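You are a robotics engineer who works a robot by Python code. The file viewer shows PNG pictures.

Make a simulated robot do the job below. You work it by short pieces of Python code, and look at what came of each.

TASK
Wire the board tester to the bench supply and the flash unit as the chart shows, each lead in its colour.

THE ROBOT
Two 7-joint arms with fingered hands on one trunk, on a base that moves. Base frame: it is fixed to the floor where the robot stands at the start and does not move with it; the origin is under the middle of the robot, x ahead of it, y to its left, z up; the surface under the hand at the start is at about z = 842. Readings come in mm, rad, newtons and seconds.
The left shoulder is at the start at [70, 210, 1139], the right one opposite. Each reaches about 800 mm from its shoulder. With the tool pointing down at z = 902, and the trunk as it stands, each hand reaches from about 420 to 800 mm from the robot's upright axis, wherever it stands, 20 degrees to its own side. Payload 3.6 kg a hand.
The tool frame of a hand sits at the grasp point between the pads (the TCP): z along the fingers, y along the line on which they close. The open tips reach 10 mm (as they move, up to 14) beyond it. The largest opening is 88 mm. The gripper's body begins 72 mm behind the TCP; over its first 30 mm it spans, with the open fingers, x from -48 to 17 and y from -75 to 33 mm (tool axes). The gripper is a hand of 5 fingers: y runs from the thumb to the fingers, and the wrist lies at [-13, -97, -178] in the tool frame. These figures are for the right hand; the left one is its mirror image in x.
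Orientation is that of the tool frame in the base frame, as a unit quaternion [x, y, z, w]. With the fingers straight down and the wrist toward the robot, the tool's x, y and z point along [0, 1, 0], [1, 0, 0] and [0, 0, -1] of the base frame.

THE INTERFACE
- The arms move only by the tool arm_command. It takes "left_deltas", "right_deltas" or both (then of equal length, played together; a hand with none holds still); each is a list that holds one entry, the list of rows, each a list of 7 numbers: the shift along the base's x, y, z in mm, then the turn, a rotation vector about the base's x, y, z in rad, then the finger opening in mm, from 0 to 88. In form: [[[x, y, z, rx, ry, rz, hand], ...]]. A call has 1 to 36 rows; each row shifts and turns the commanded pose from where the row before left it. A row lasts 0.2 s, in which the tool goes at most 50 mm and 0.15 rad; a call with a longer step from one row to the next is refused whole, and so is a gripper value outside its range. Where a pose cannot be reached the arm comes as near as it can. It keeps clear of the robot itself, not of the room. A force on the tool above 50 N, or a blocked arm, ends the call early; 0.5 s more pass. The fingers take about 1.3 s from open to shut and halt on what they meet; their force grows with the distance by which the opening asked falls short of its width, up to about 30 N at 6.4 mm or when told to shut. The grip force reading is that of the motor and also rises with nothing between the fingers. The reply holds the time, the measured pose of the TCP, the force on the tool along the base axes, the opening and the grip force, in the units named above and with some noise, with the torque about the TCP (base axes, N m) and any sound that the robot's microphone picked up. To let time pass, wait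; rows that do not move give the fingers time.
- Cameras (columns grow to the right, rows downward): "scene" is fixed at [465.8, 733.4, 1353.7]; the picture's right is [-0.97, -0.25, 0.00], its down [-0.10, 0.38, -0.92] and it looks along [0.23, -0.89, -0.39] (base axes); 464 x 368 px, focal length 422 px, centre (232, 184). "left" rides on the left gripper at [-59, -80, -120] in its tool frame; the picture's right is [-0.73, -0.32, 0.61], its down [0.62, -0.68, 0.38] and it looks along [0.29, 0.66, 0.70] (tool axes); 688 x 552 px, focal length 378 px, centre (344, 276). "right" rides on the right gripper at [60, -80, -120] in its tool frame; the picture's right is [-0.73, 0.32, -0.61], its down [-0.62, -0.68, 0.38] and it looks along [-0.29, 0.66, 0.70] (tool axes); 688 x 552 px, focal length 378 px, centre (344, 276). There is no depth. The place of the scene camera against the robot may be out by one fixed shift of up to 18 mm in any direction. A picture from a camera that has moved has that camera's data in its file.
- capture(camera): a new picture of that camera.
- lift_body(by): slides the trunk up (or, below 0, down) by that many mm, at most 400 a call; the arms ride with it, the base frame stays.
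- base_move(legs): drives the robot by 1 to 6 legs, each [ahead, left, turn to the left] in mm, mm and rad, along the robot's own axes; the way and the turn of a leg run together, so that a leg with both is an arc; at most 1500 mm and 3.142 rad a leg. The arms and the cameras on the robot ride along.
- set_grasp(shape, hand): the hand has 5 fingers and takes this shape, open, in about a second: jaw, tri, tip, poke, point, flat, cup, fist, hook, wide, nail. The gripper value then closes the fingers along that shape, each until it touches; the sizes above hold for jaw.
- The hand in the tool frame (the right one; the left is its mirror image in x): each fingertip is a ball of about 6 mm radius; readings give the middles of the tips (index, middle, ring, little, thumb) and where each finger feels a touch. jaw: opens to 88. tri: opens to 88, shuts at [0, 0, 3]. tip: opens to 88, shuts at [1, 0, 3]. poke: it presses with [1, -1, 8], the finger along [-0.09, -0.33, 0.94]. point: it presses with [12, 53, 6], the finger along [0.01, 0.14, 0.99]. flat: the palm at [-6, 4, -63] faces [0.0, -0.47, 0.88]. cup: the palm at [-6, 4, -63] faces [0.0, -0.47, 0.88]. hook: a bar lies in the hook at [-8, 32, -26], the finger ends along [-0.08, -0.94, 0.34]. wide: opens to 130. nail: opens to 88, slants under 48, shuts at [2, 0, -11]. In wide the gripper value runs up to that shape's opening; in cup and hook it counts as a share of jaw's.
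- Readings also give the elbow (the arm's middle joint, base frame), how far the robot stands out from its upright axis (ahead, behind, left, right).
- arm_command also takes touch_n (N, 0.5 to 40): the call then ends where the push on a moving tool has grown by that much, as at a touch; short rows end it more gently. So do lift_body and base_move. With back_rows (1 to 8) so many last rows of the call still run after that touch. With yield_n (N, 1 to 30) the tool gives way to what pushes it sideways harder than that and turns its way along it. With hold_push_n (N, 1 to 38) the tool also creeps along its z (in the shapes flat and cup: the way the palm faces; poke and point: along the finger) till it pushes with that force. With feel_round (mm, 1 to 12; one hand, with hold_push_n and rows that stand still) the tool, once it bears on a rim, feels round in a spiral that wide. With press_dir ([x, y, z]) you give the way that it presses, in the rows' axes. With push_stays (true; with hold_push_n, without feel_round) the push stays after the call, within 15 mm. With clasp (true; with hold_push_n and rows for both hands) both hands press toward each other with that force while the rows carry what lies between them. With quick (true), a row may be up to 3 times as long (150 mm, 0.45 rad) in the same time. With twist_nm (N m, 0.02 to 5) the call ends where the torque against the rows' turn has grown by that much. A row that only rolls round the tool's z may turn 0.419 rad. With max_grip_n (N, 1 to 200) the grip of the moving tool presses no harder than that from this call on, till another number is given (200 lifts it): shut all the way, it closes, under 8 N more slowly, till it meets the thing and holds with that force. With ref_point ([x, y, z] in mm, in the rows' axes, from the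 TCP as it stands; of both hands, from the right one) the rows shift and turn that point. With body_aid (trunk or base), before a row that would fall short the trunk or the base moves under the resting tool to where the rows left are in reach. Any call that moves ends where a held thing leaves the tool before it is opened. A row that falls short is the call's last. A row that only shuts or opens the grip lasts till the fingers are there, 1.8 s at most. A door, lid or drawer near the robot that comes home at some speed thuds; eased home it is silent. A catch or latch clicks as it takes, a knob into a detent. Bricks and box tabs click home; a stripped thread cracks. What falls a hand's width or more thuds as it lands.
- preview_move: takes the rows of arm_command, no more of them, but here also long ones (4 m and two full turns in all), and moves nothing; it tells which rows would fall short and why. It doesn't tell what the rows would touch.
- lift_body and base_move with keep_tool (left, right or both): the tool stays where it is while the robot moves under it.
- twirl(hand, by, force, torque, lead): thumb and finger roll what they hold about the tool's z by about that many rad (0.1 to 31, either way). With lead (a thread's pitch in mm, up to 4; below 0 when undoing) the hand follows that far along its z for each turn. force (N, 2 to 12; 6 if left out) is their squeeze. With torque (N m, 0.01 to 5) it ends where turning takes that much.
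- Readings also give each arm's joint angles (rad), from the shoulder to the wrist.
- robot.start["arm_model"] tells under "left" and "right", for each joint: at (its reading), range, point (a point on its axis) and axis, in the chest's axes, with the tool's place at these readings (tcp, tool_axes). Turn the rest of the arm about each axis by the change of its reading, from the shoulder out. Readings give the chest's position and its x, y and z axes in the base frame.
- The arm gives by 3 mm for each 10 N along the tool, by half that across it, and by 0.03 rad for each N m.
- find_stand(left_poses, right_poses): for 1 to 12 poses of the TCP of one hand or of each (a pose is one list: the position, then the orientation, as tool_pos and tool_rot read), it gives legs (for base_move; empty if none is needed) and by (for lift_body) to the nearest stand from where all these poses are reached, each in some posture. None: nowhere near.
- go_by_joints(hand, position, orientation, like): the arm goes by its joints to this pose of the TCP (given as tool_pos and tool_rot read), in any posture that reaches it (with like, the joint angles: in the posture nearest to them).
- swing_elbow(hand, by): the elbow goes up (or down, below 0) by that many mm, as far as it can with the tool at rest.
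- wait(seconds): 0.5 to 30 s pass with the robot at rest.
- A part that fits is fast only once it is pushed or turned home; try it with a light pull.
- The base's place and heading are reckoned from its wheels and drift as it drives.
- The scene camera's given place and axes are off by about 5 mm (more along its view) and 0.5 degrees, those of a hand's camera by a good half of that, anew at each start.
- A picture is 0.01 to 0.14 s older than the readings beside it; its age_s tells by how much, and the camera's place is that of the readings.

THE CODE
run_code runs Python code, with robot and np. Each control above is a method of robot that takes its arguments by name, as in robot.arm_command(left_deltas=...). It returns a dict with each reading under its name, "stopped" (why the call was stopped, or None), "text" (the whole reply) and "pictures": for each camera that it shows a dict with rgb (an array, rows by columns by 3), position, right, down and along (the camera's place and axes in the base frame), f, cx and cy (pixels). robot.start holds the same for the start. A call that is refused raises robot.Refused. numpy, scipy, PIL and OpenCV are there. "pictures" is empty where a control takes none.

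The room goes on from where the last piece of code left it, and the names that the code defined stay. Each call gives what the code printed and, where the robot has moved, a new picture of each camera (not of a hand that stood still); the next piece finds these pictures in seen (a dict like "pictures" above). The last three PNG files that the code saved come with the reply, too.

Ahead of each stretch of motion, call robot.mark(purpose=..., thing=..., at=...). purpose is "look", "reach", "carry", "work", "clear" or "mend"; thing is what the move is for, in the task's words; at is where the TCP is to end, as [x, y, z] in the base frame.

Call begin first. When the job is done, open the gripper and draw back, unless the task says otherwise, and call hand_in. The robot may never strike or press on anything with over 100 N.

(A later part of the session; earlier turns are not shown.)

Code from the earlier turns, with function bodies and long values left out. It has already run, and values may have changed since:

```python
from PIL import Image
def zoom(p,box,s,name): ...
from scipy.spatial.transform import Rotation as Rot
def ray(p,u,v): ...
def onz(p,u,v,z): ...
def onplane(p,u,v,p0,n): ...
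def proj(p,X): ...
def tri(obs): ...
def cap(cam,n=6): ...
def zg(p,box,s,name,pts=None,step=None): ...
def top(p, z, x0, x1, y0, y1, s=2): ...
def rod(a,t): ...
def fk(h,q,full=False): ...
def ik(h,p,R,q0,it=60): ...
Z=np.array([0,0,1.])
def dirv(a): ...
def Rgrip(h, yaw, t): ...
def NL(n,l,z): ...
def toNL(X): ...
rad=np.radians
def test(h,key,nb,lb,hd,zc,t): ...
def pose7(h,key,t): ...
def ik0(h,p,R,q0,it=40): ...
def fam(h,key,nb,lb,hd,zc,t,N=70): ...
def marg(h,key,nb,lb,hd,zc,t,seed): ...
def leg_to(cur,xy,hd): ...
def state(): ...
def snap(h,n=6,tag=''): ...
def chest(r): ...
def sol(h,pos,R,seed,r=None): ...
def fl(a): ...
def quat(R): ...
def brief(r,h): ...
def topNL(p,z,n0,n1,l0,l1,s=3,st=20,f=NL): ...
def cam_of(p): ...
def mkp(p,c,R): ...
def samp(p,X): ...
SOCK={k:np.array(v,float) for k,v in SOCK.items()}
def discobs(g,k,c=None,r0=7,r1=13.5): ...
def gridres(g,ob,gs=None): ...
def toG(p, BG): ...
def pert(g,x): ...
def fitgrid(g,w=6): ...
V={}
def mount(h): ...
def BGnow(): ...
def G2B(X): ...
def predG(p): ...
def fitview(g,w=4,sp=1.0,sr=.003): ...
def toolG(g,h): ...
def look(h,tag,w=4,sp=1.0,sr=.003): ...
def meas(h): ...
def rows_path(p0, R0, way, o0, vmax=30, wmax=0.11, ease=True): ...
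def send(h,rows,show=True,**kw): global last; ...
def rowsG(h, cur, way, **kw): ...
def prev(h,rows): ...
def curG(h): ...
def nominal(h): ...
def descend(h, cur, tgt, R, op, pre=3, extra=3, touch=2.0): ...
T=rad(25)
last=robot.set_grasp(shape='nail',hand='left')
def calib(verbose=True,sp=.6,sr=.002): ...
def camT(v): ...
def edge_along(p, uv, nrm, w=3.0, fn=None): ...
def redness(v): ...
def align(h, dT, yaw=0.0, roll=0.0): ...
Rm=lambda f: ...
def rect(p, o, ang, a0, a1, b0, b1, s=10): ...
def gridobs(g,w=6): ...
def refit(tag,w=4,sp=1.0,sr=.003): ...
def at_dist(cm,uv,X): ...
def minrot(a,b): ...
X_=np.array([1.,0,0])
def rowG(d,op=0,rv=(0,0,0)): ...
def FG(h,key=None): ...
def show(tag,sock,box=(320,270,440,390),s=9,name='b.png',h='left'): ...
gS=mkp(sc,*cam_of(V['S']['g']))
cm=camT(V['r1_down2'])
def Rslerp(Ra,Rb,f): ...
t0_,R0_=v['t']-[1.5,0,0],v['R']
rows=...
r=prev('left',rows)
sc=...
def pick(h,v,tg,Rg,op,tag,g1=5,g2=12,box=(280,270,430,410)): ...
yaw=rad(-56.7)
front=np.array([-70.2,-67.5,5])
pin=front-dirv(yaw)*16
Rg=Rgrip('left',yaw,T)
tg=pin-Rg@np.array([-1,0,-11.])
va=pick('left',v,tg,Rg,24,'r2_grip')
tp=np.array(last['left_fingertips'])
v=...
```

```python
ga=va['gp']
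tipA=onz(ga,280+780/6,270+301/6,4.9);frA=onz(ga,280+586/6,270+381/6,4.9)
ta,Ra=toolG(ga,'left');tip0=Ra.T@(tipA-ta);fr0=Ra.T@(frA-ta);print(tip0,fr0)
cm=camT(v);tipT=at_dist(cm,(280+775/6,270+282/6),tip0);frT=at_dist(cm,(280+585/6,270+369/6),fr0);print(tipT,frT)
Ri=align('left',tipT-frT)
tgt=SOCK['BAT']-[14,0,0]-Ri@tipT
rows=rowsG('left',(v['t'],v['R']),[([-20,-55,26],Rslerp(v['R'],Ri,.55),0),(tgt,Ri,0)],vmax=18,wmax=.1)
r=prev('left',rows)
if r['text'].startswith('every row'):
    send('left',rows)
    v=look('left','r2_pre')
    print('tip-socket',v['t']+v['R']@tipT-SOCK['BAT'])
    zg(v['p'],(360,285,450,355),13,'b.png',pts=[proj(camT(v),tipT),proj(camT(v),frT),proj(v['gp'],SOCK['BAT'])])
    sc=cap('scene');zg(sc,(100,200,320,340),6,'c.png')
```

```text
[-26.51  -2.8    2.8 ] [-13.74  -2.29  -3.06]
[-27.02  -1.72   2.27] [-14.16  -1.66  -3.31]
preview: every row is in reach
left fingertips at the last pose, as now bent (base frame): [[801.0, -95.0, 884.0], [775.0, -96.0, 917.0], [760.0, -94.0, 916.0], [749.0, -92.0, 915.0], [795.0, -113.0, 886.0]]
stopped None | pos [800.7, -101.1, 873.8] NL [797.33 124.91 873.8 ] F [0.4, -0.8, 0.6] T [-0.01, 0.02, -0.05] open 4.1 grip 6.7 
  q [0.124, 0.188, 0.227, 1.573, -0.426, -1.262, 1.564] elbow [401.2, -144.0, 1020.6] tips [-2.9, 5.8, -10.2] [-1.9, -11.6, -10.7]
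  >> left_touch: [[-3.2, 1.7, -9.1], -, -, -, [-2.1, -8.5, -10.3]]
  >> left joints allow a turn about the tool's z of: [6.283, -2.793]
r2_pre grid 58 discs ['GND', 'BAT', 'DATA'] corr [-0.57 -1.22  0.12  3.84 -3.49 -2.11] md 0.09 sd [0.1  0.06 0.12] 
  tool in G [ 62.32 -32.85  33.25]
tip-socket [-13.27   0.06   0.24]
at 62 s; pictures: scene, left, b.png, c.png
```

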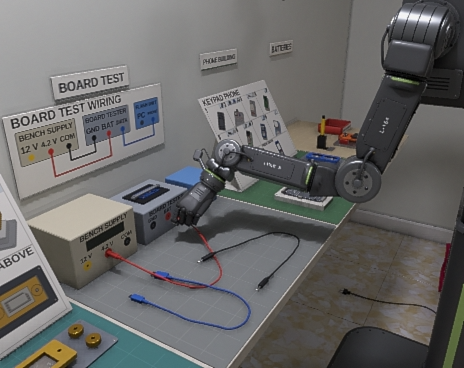

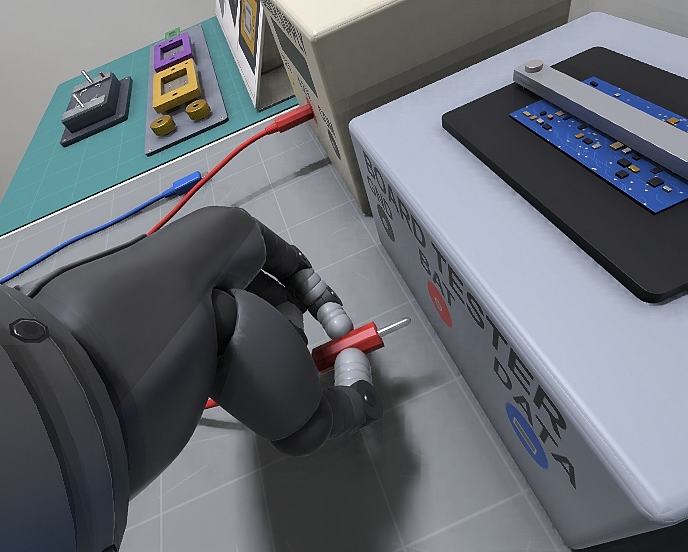

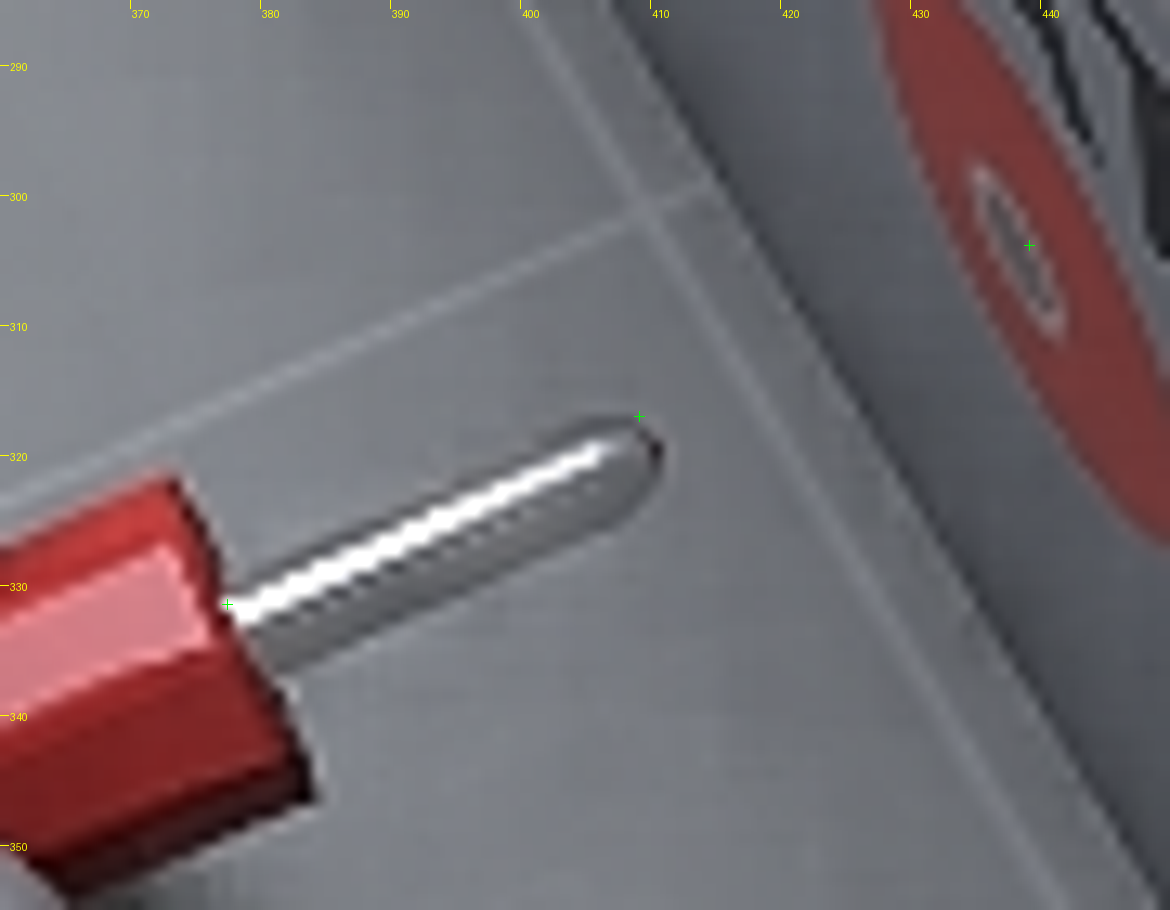

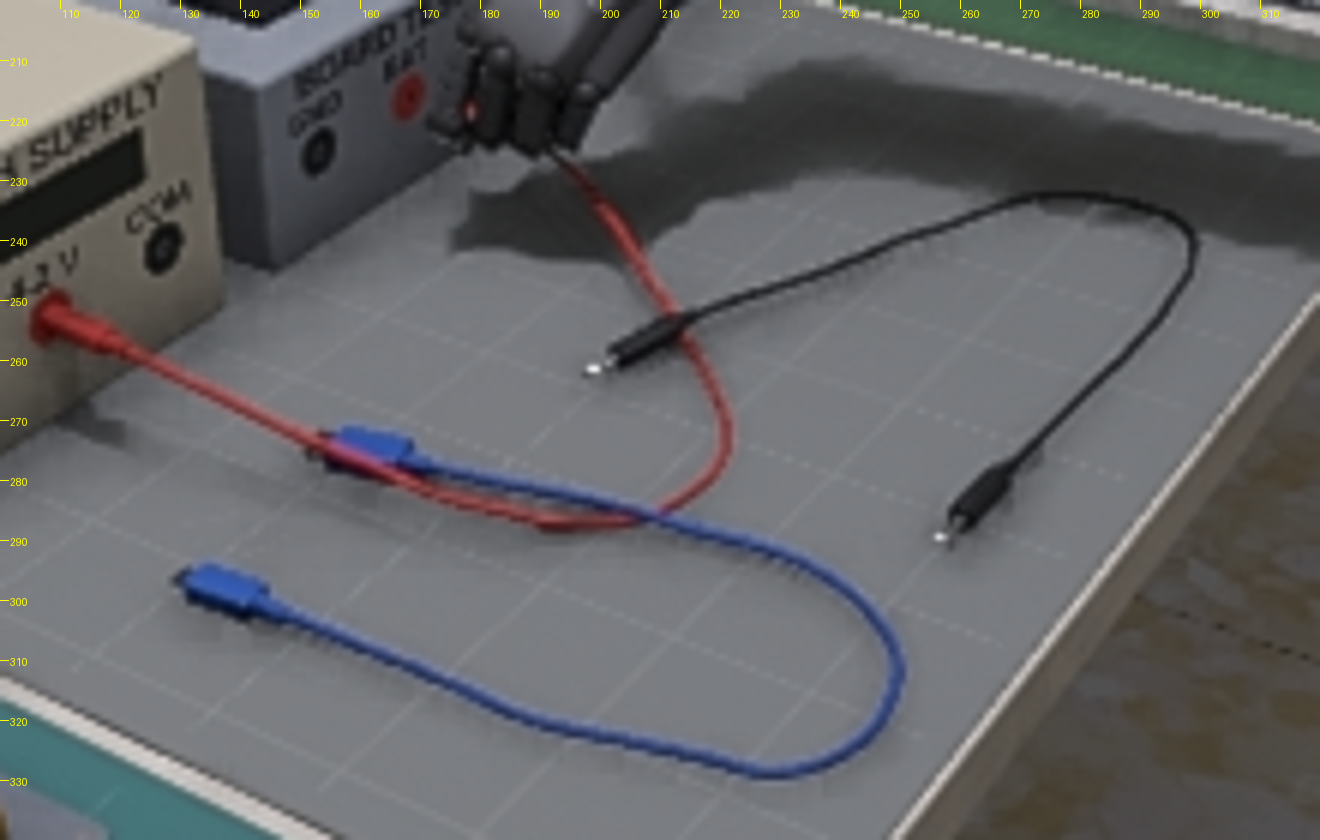

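```python
ims=[]
for tag,o,ang in [('r2_grip',(377.6,333.5),21.5),('r2_lift',(377.5,331.5),24.5),('r1_pre2',(378.6,330.6),27.8),('r2_pre',(378.8,333.8),24.7)]:
    a,b,im,e,n=rect(V[tag]['p'],o,rad(ang),-75,40,-16,16);ims.append(im)
    ch=im[...,0]-im[...,1]
    out=[]
    for bb in np.arange(-11,11.1,1.5):
        i=np.argmin(abs(b-bb));pr=ch[i];ins=pr[(a>-6)&(a<-3)].mean();bg=pr[(a>3)&(a<6)].mean()
        m=(a>-3)&(a<3);out.append(-3+((pr[m]-bg)/(ins-bg)).sum()/10)
    print(tag,np.array(out))
Image.fromarray(np.clip(np.concatenate(ims,0),0,255).astype(np.uint8)).save('a.png')
cm=camT(v);tip2=at_dist(cm,(410.8,319.0),tip0);fr2=at_dist(cm,(378.8,333.8),fr0)
d2=v['R']@(tip2-fr2);print(tip2,fr2,'yaw',np.degrees(np.arctan2(d2[1],d2[0])),'pitch',np.degrees(np.arcsin(d2[2]/np.linalg.norm(d2))),'tip-socket',v['t']+v['R']@tip2-SOCK['BAT'])
```

```text
r2_grip [ 0.26  0.42  0.44  0.48  0.45  0.35 -0.22  0.24  0.2   0.29  0.38  0.42  0.51  0.67  0.8 ]
r2_lift [ 0.03  0.27  0.3   0.29  0.23 -0.01 -0.85 -0.22 -0.14 -0.04 -0.08 -0.02  0.03  0.06  0.04]
r1_pre2 [-0.05  0.03  0.35  0.72  0.79  0.68 -0.28 -0.35 -0.25 -0.21 -0.13 -0.1   0.    0.15  0.26]
r2_pre [-0.23 -0.03  0.45  0.45  0.14 -0.21 -0.68 -0.55 -0.65 -0.63 -0.57 -0.51 -0.44 -0.46 -0.44]
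[-27.05  -2.57   2.81] [-14.02  -2.54  -2.79] yaw 0.10575196273839016 pitch 0.5472002539991153 tip-socket [-13.03  -0.79  -0.24]
at 62 s; pictures: a.png
```

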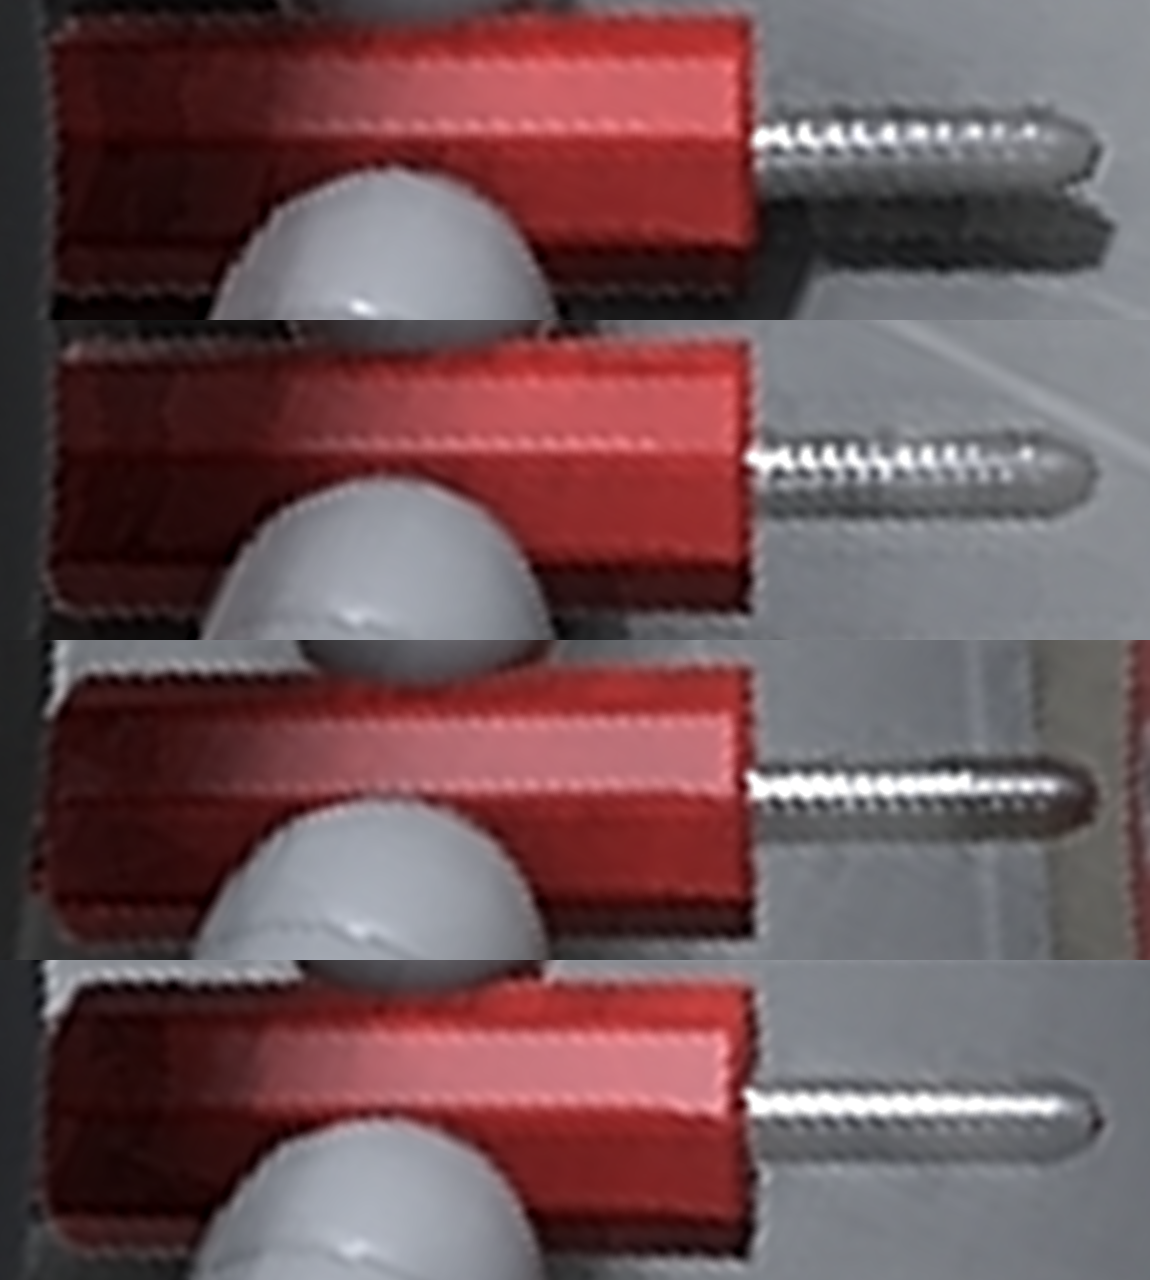

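```python
def at_d(cm,uv,X,dd=0):
    o,d=ray(cm,*uv);return o+d*(np.linalg.norm(X-o)+dd)
tipT=at_d(cm,(410.8,319.0),tip0,-1.6);frT=at_d(cm,(378.8,333.8),fr0,-.8)
Ri=minrot(v['R']@(tipT-frT),X_)@v['R']
tgt=SOCK['BAT']-[3,0,0]-Ri@tipT
robot.mark(purpose='work',thing='red plug into BAT',at=fl(G2B(tgt+[17,0,0])))
send('left',rowsG('left',(v['t'],v['R']),[(tgt,Ri,0)],vmax=6,wmax=.04))
v=show('r2_pre2','BAT',box=(360,285,440,355),s=14)
```

```text
stopped None | pos [808.7, -103.6, 874.5] NL [805.71 124.73 874.5 ] F [0.3, 0.3, -0.7] T [-0.02, -0.01, 0.0] open 4.1 grip 7.3 
  q [0.195, 0.187, 0.213, 1.499, -0.459, -1.321, 1.559] elbow [421.0, -151.4, 1020.2] tips [-2.9, 5.8, -10.2] [-1.9, -11.6, -10.7]
  >> left_touch: [[-2.5, 1.8, -9.4], -, -, -, [-2.3, -8.0, -10.0]]
  >> left joints allow a turn about the tool's z of: [1.92, -2.443]
r2_pre2 grid 57 discs [] corr [ 0.2   0.09  0.37  3.99 -3.15 -2.02] md 0.10 sd [0.11 0.07 0.18] 
  tool in G [ 71.54 -32.2   32.81]
  tip-socket (as gripped) [-3.4  -0.16 -0.84] F in G [ 0.2   0.37 -0.7 ]
at 63 s; pictures: scene, left, b.png
```

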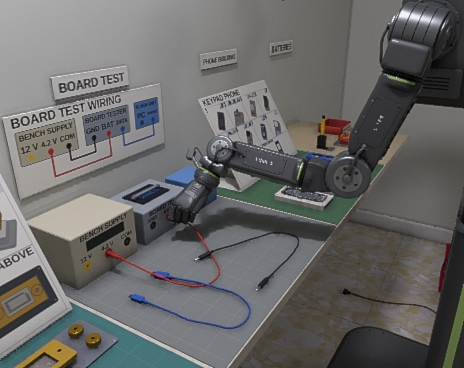

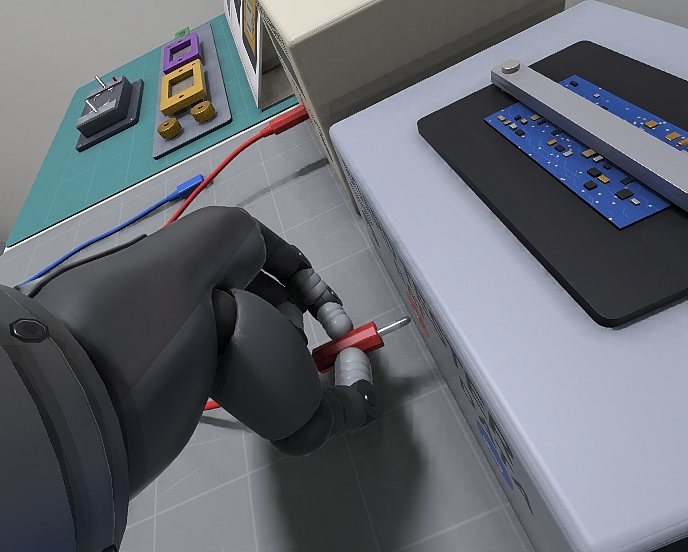

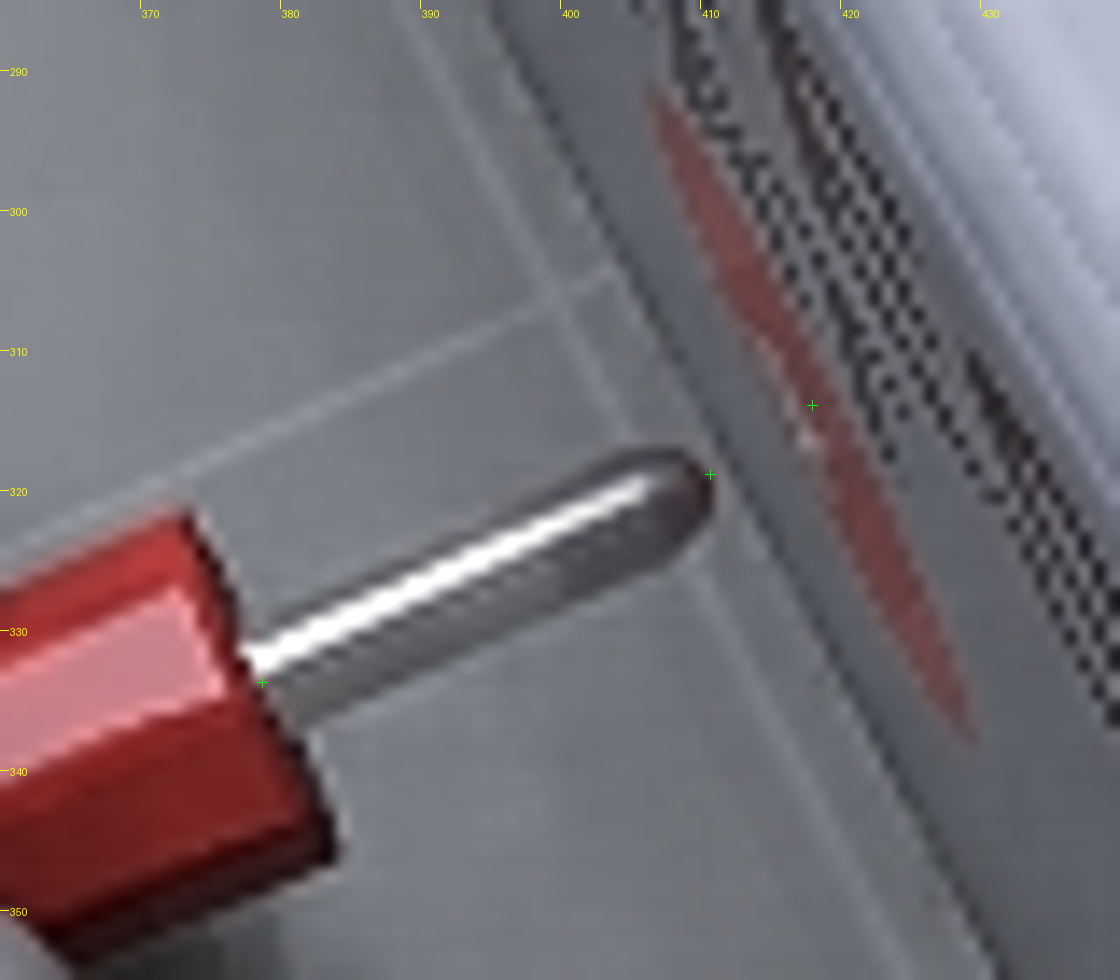

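```python
send('left',[rowG([1,.2,.4]),rowG([1,.1,.4])]+[rowG([1.2,0,0])]*8,touch_n=3)
v=show('r2_in1','BAT')
```

```text
stopped stopped in row 10 (left hand): the force on the tool changed by as much as was asked; the commanded pose now lies on the row's line, as far along as the tool got | pos [817.4, -107.0, 873.9] NL [815.01 123.87 873.9 ] F [0.6, -0.6, -1.2] T [0.03, 0.04, 0.0] open 4.0 grip 12.9 
  q [0.225, 0.187, 0.208, 1.464, -0.466, -1.314, 1.562] elbow [429.2, -155.6, 1023.3] tips [-2.9, 5.8, -10.2] [-3.1, -11.8, -10.8]
  >> left_touch: [[-1.6, 2.1, -8.1], -, -, -, [-3.1, -8.2, -9.3]]
  >> left joints allow a turn about the tool's z of: [1.745, -2.443]
  >> stopped in row 10 (left hand): the force on the tool changed by as much as was asked; the commanded pose now lies on the row's line, as far along as the tool got
r2_in1 grid 52 discs [] corr [-0.18 -1.32 -1.02  4.85 -2.2  -2.47] md 0.09 sd [0.12 0.08 0.2 ] 
  tool in G [ 80.67 -33.22  33.13]
  tip-socket (as gripped) [ 5.73 -1.22 -0.52] F in G [ 0.75 -0.4  -1.2 ]
at 67 s; pictures: scene, left, b.png
```

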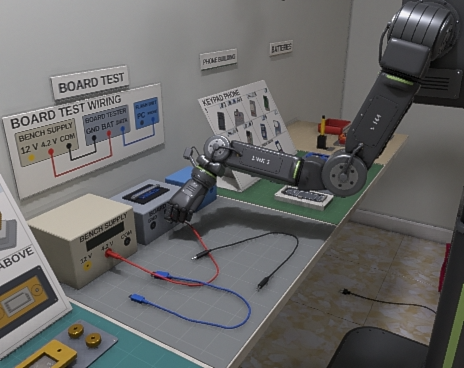

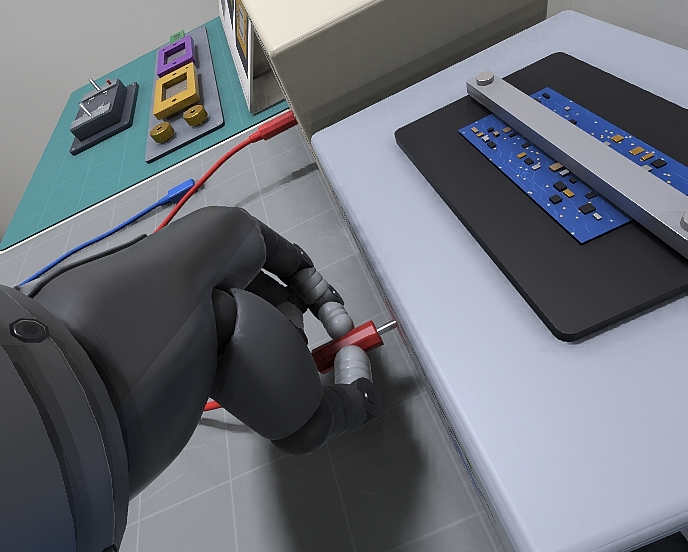

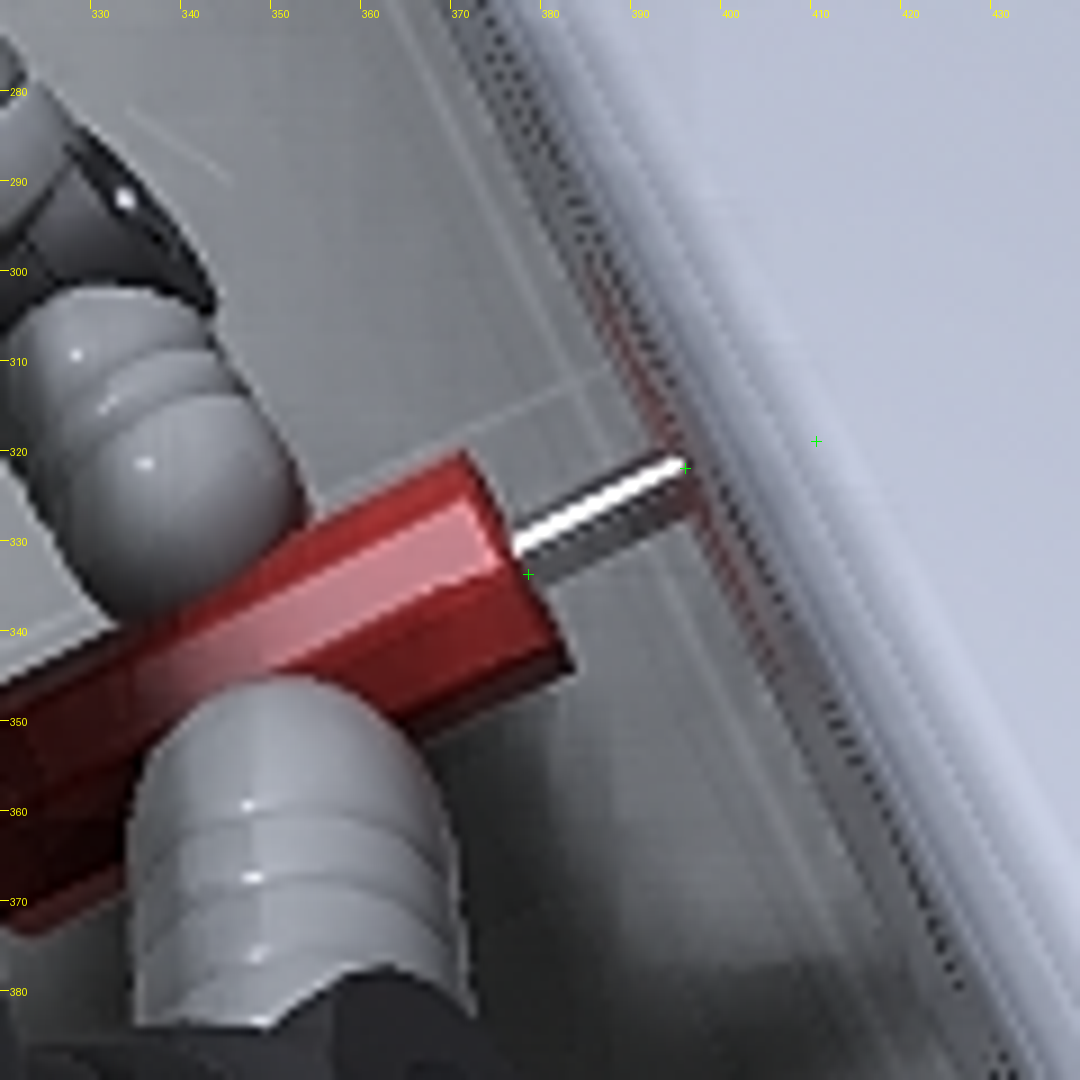

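```python
send('left',[rowG([1.4,.25,0])]*3+[rowG([1.4,0,0])]*10,touch_n=17,max_grip_n=26)
v=show('r2_in2','BAT')
```

```text
stopped None | pos [829.5, -109.5, 875.1] NL [827.33 124.83 875.1 ] F [-13.7, 2.7, -0.5] T [-0.04, -0.12, -0.03] open 2.7 grip 25.7 
  q [0.276, 0.188, 0.199, 1.395, -0.478, -1.3, 1.571] elbow [444.8, -159.5, 1027.1] tips [-2.9, 5.8, -10.2] [-1.2, -10.6, -11.8]
  >> left_touch: [[-2.1, 2.9, -7.9], -, -, -, [-2.2, -7.1, -8.0]]
  >> left joints allow a turn about the tool's z of: [1.745, -1.745]
  >> heard: snap
r2_in2 grid 45 discs [] corr [-0.83 -0.57 -0.06  5.27 -3.9  -1.49] md 0.06 sd [0.22 0.1  0.28] 
  tool in G [ 91.65 -32.51  33.32]
  tip-socket (as gripped) [16.72 -0.49 -0.36] F in G [-13.89  -1.44  -0.49]
at 70 s; pictures: scene, left, b.png
```

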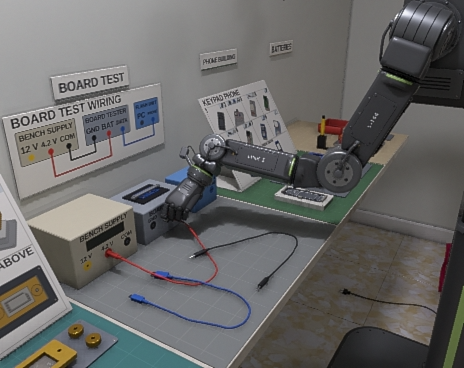

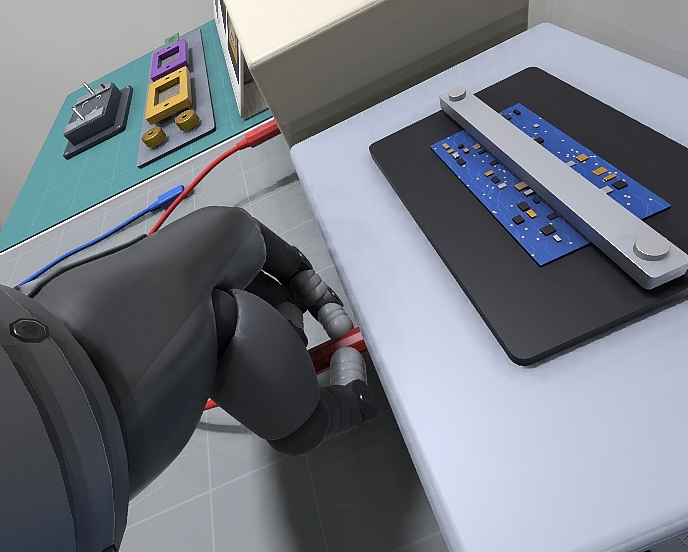

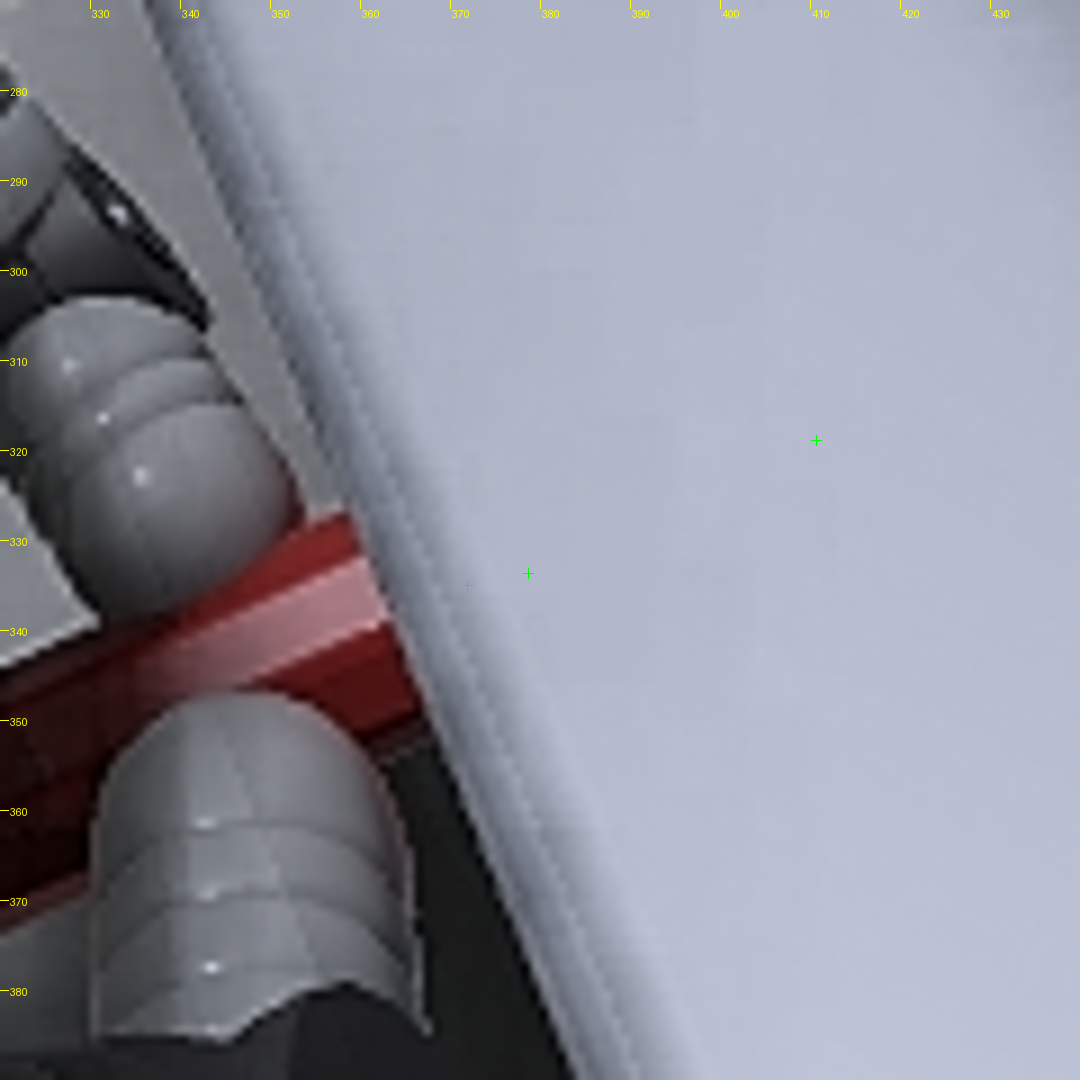

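```python
sc=cap('scene');gS=mkp(sc,*cam_of(V['S']['g']))
topNL(gS,4,-260,110,-250,260,s=2,st=50,f=None).save('a.png')
def face(g,y0,y1,z0,z1,s=16):
    ys=y1-(np.arange(int((y1-y0)*s))+.5)/s;zs=z1-(np.arange(int((z1-z0)*s))+.5)/s
    Zz,Yy=np.meshgrid(zs,ys,indexing='ij');X=np.stack([0*Yy+SOCK['BAT'][0],Yy,Zz],-1)
    return np.clip(samp(g,X)[0],0,255).astype(np.uint8)
f1=face(V['r1_down2']['gp'],SOCK['DATA'][1]-14,SOCK['DATA'][1]+14,28,56)
f2=face(V['r2_lift']['gp'],SOCK['PC'][1]-14,SOCK['PC'][1]+14,28,56)
f3=face(V['R0']['g'],SOCK['PHONE'][1]-14,SOCK['PHONE'][1]+14,28,56)
Image.fromarray(np.concatenate([f1,f2,f3],1)).save('b.png')
zg(V['r1_pre']['p'],(180,450,320,552),8,'c.png')
def redcurve(p,box):
    im=p['rgb'].astype(float);m=(im[...,0]>im[...,1]*1.7+10)&(im[...,0]>im[...,2]*1.7+10)
    vv,uu=np.nonzero(m);k=(uu>=box[0])&(uu<box[2])&(vv>=box[1])&(vv<box[3]);return np.c_[uu[k],vv[k]]+.5
gl=V['r2_in2']['gp'];cs=redcurve(sc,(115,250,215,295))
for u in range(150,250,12):
    c=redcurve(gl,(u,100,u+1,240))
    if len(c)==0: continue
    uv=c.mean(0);o,d=ray(gl,*uv);ts=np.arange(100,420,.5);X=o+ts[:,None]*d;q=proj(gS,X)
    dd=np.array([np.mean(np.exp(-((cs-a)**2).sum(1)/2)) for a in q]);print(u,X[dd.argmax()],round(dd.max(),4))
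```

```text
150 [-18.92 158.64  30.05] 0.015
162 [-14.73 149.7   21.43] 0.0016
174 [ -0.49 153.81  26.42] 0.005
186 [ 12.2  155.53  29.48] 0.0189
198 [ 25.4  158.43  33.41] 0.0203
210 [ 38.04 160.22  36.78] 0.0204
222 [ 49.71 160.66  39.02] 0.0285
234 [ 60.86 160.82  40.69] 0.0485
246 [ 71.98 161.64  42.35] 0.0567
at 70 s; pictures: a.png, b.png, c.png
```

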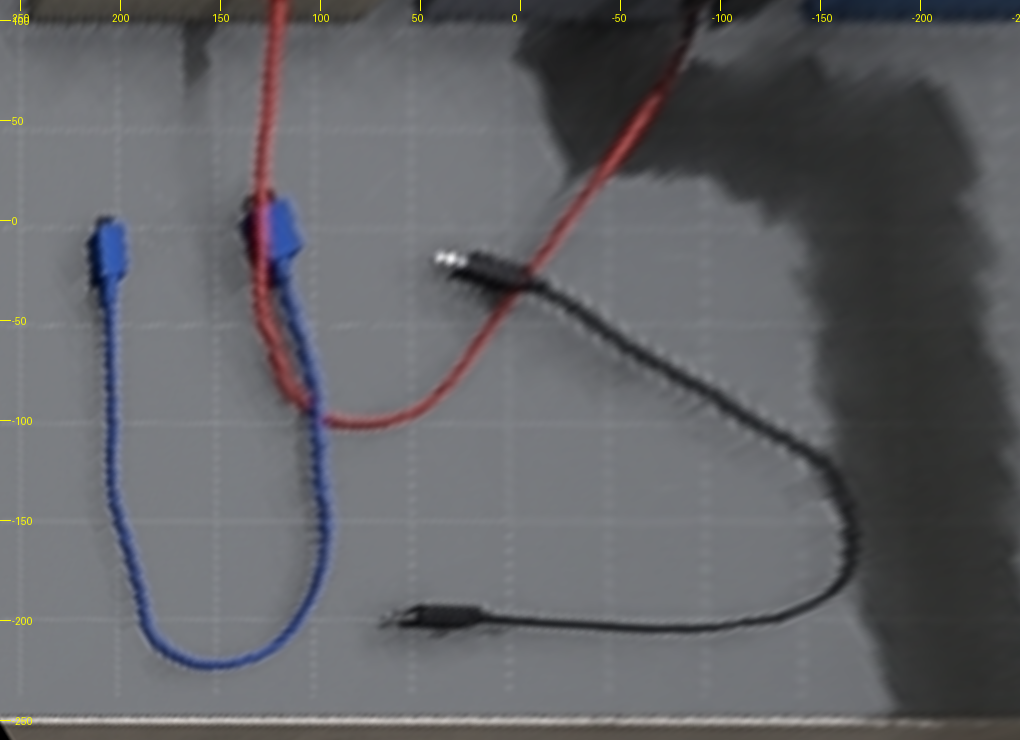

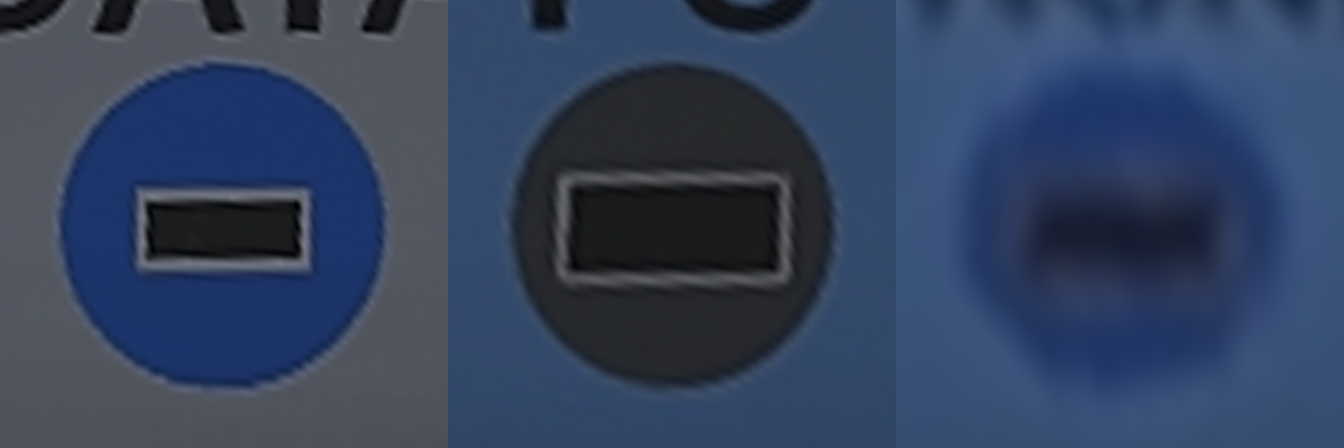

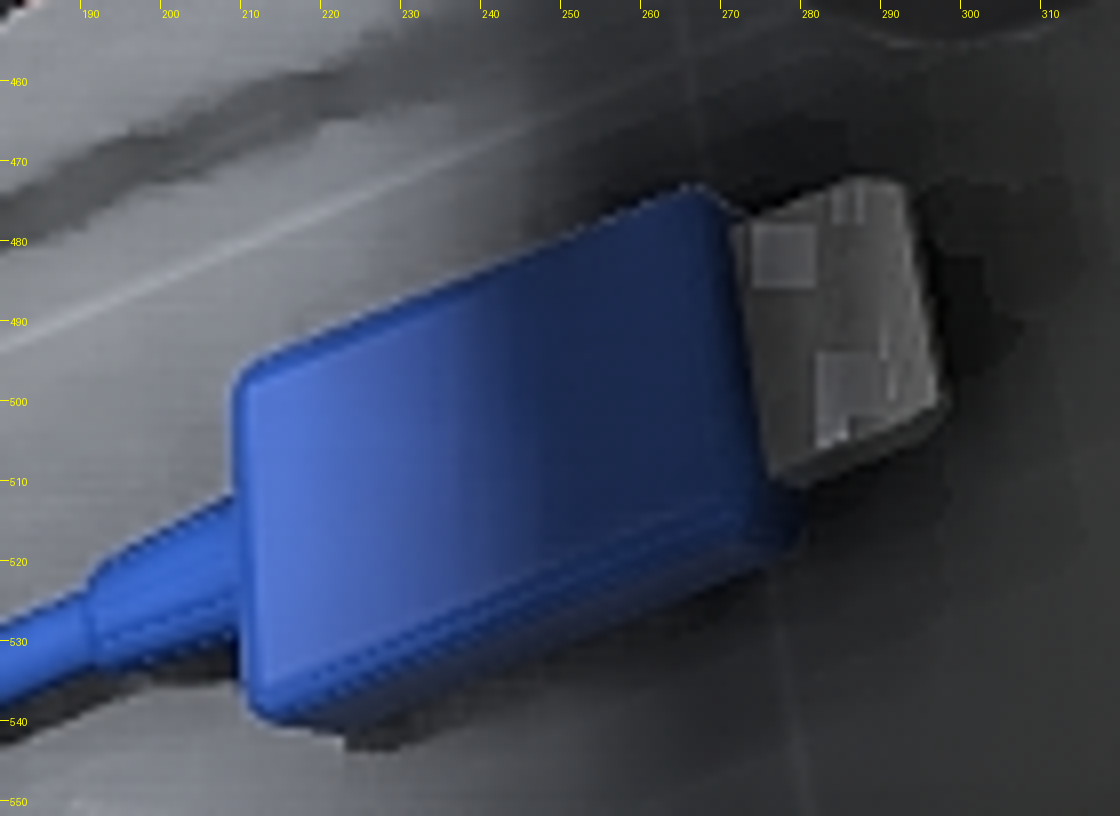

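```python
def release(h,v,back=3,op=24):
    send(h,[rowG([-back*.6,0,0],0),rowG([-back*.4,0,0],0),rowG([0,0,0],op-8),rowG([0,0,0],op),rowG([0,0,0],op)])
    return curG(h)
yaw=rad(14);pin=np.array([-8,123,7.5])
Rg=Rgrip('left',yaw,T);tg=pin-Rg@np.array([-1,0,-11.])
robot.mark(purpose='clear',thing='red plug in BAT',at=fl(G2B(v['t']+[-15,0,30])))
t0_,R0_=release('left',v,4)
robot.mark(purpose='reach',thing='blue lead, wide plug',at=fl(G2B(tg)))
rows=rowsG('left',(t0_,R0_),[(t0_+[-12,0,26],R0_,24),([30,30,72],Rslerp(R0_,Rg,.4),28),(tg+[-16,-9,42],Rg,29)],vmax=26)
r=prev('left',rows)
if r['text'].startswith('every row'):
    send('left',rows)
    v=look('left','bA_near')
    topNL(v['gp'],9,-45,35,80,170,s=11,st=10,f=None).save('a.png')
    sc=cap('scene');zg(sc,(100,200,320,340),6,'c.png')
```

```text
stopped None | pos [830.3, -109.2, 874.7] NL [828.02 125.34 874.7 ] F [0.3, -0.4, 0.2] T [0.02, -0.05, -0.03] open 23.2 grip 0.0 
  q [0.272, 0.188, 0.202, 1.401, -0.475, -1.299, 1.569] elbow [440.5, -159.1, 1027.8] tips [-2.1, 18.2, -10.7] [-1.2, -18.2, -11.2]
  >> left_mean force: [0.14, 0.13, 0.25]
  >> right_mean force: [0.21, -0.18, 0.21]
  >> left joints allow a turn about the tool's z of: [1.745, -1.92]
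preview: every row is in reach
left fingertips at the last pose, as now bent (base frame): [[764.0, 82.0, 891.0], [742.0, 62.0, 914.0], [726.0, 60.0, 915.0], [715.0, 60.0, 916.0], [761.0, 45.0, 891.0]]
stopped None | pos [765.9, 64.2, 881.3] NL [718.06 274.08 881.3 ] F [-1.1, 0.0, -0.6] T [0.02, 0.01, -0.01] open 28.3 grip 0.0 
  q [0.052, 0.283, 0.567, 1.532, -0.328, -1.178, 1.489] elbow [389.3, -101.0, 1021.1] tips [-1.0, 19.8, -11.0] [-0.8, -20.8, -10.4]
  >> left joints allow a turn about the tool's z of: [6.283, -2.618]
bA_near grid 43 discs ['12V', '4.2V'] corr [ 2.23 -0.76  0.1   4.23 -0.68 -0.1 ] md 0.09 sd [0.19 0.1  0.11] 
  tool in G [-19.02 115.44  39.81]
at 74 s; pictures: scene, left, a.png, c.png
```

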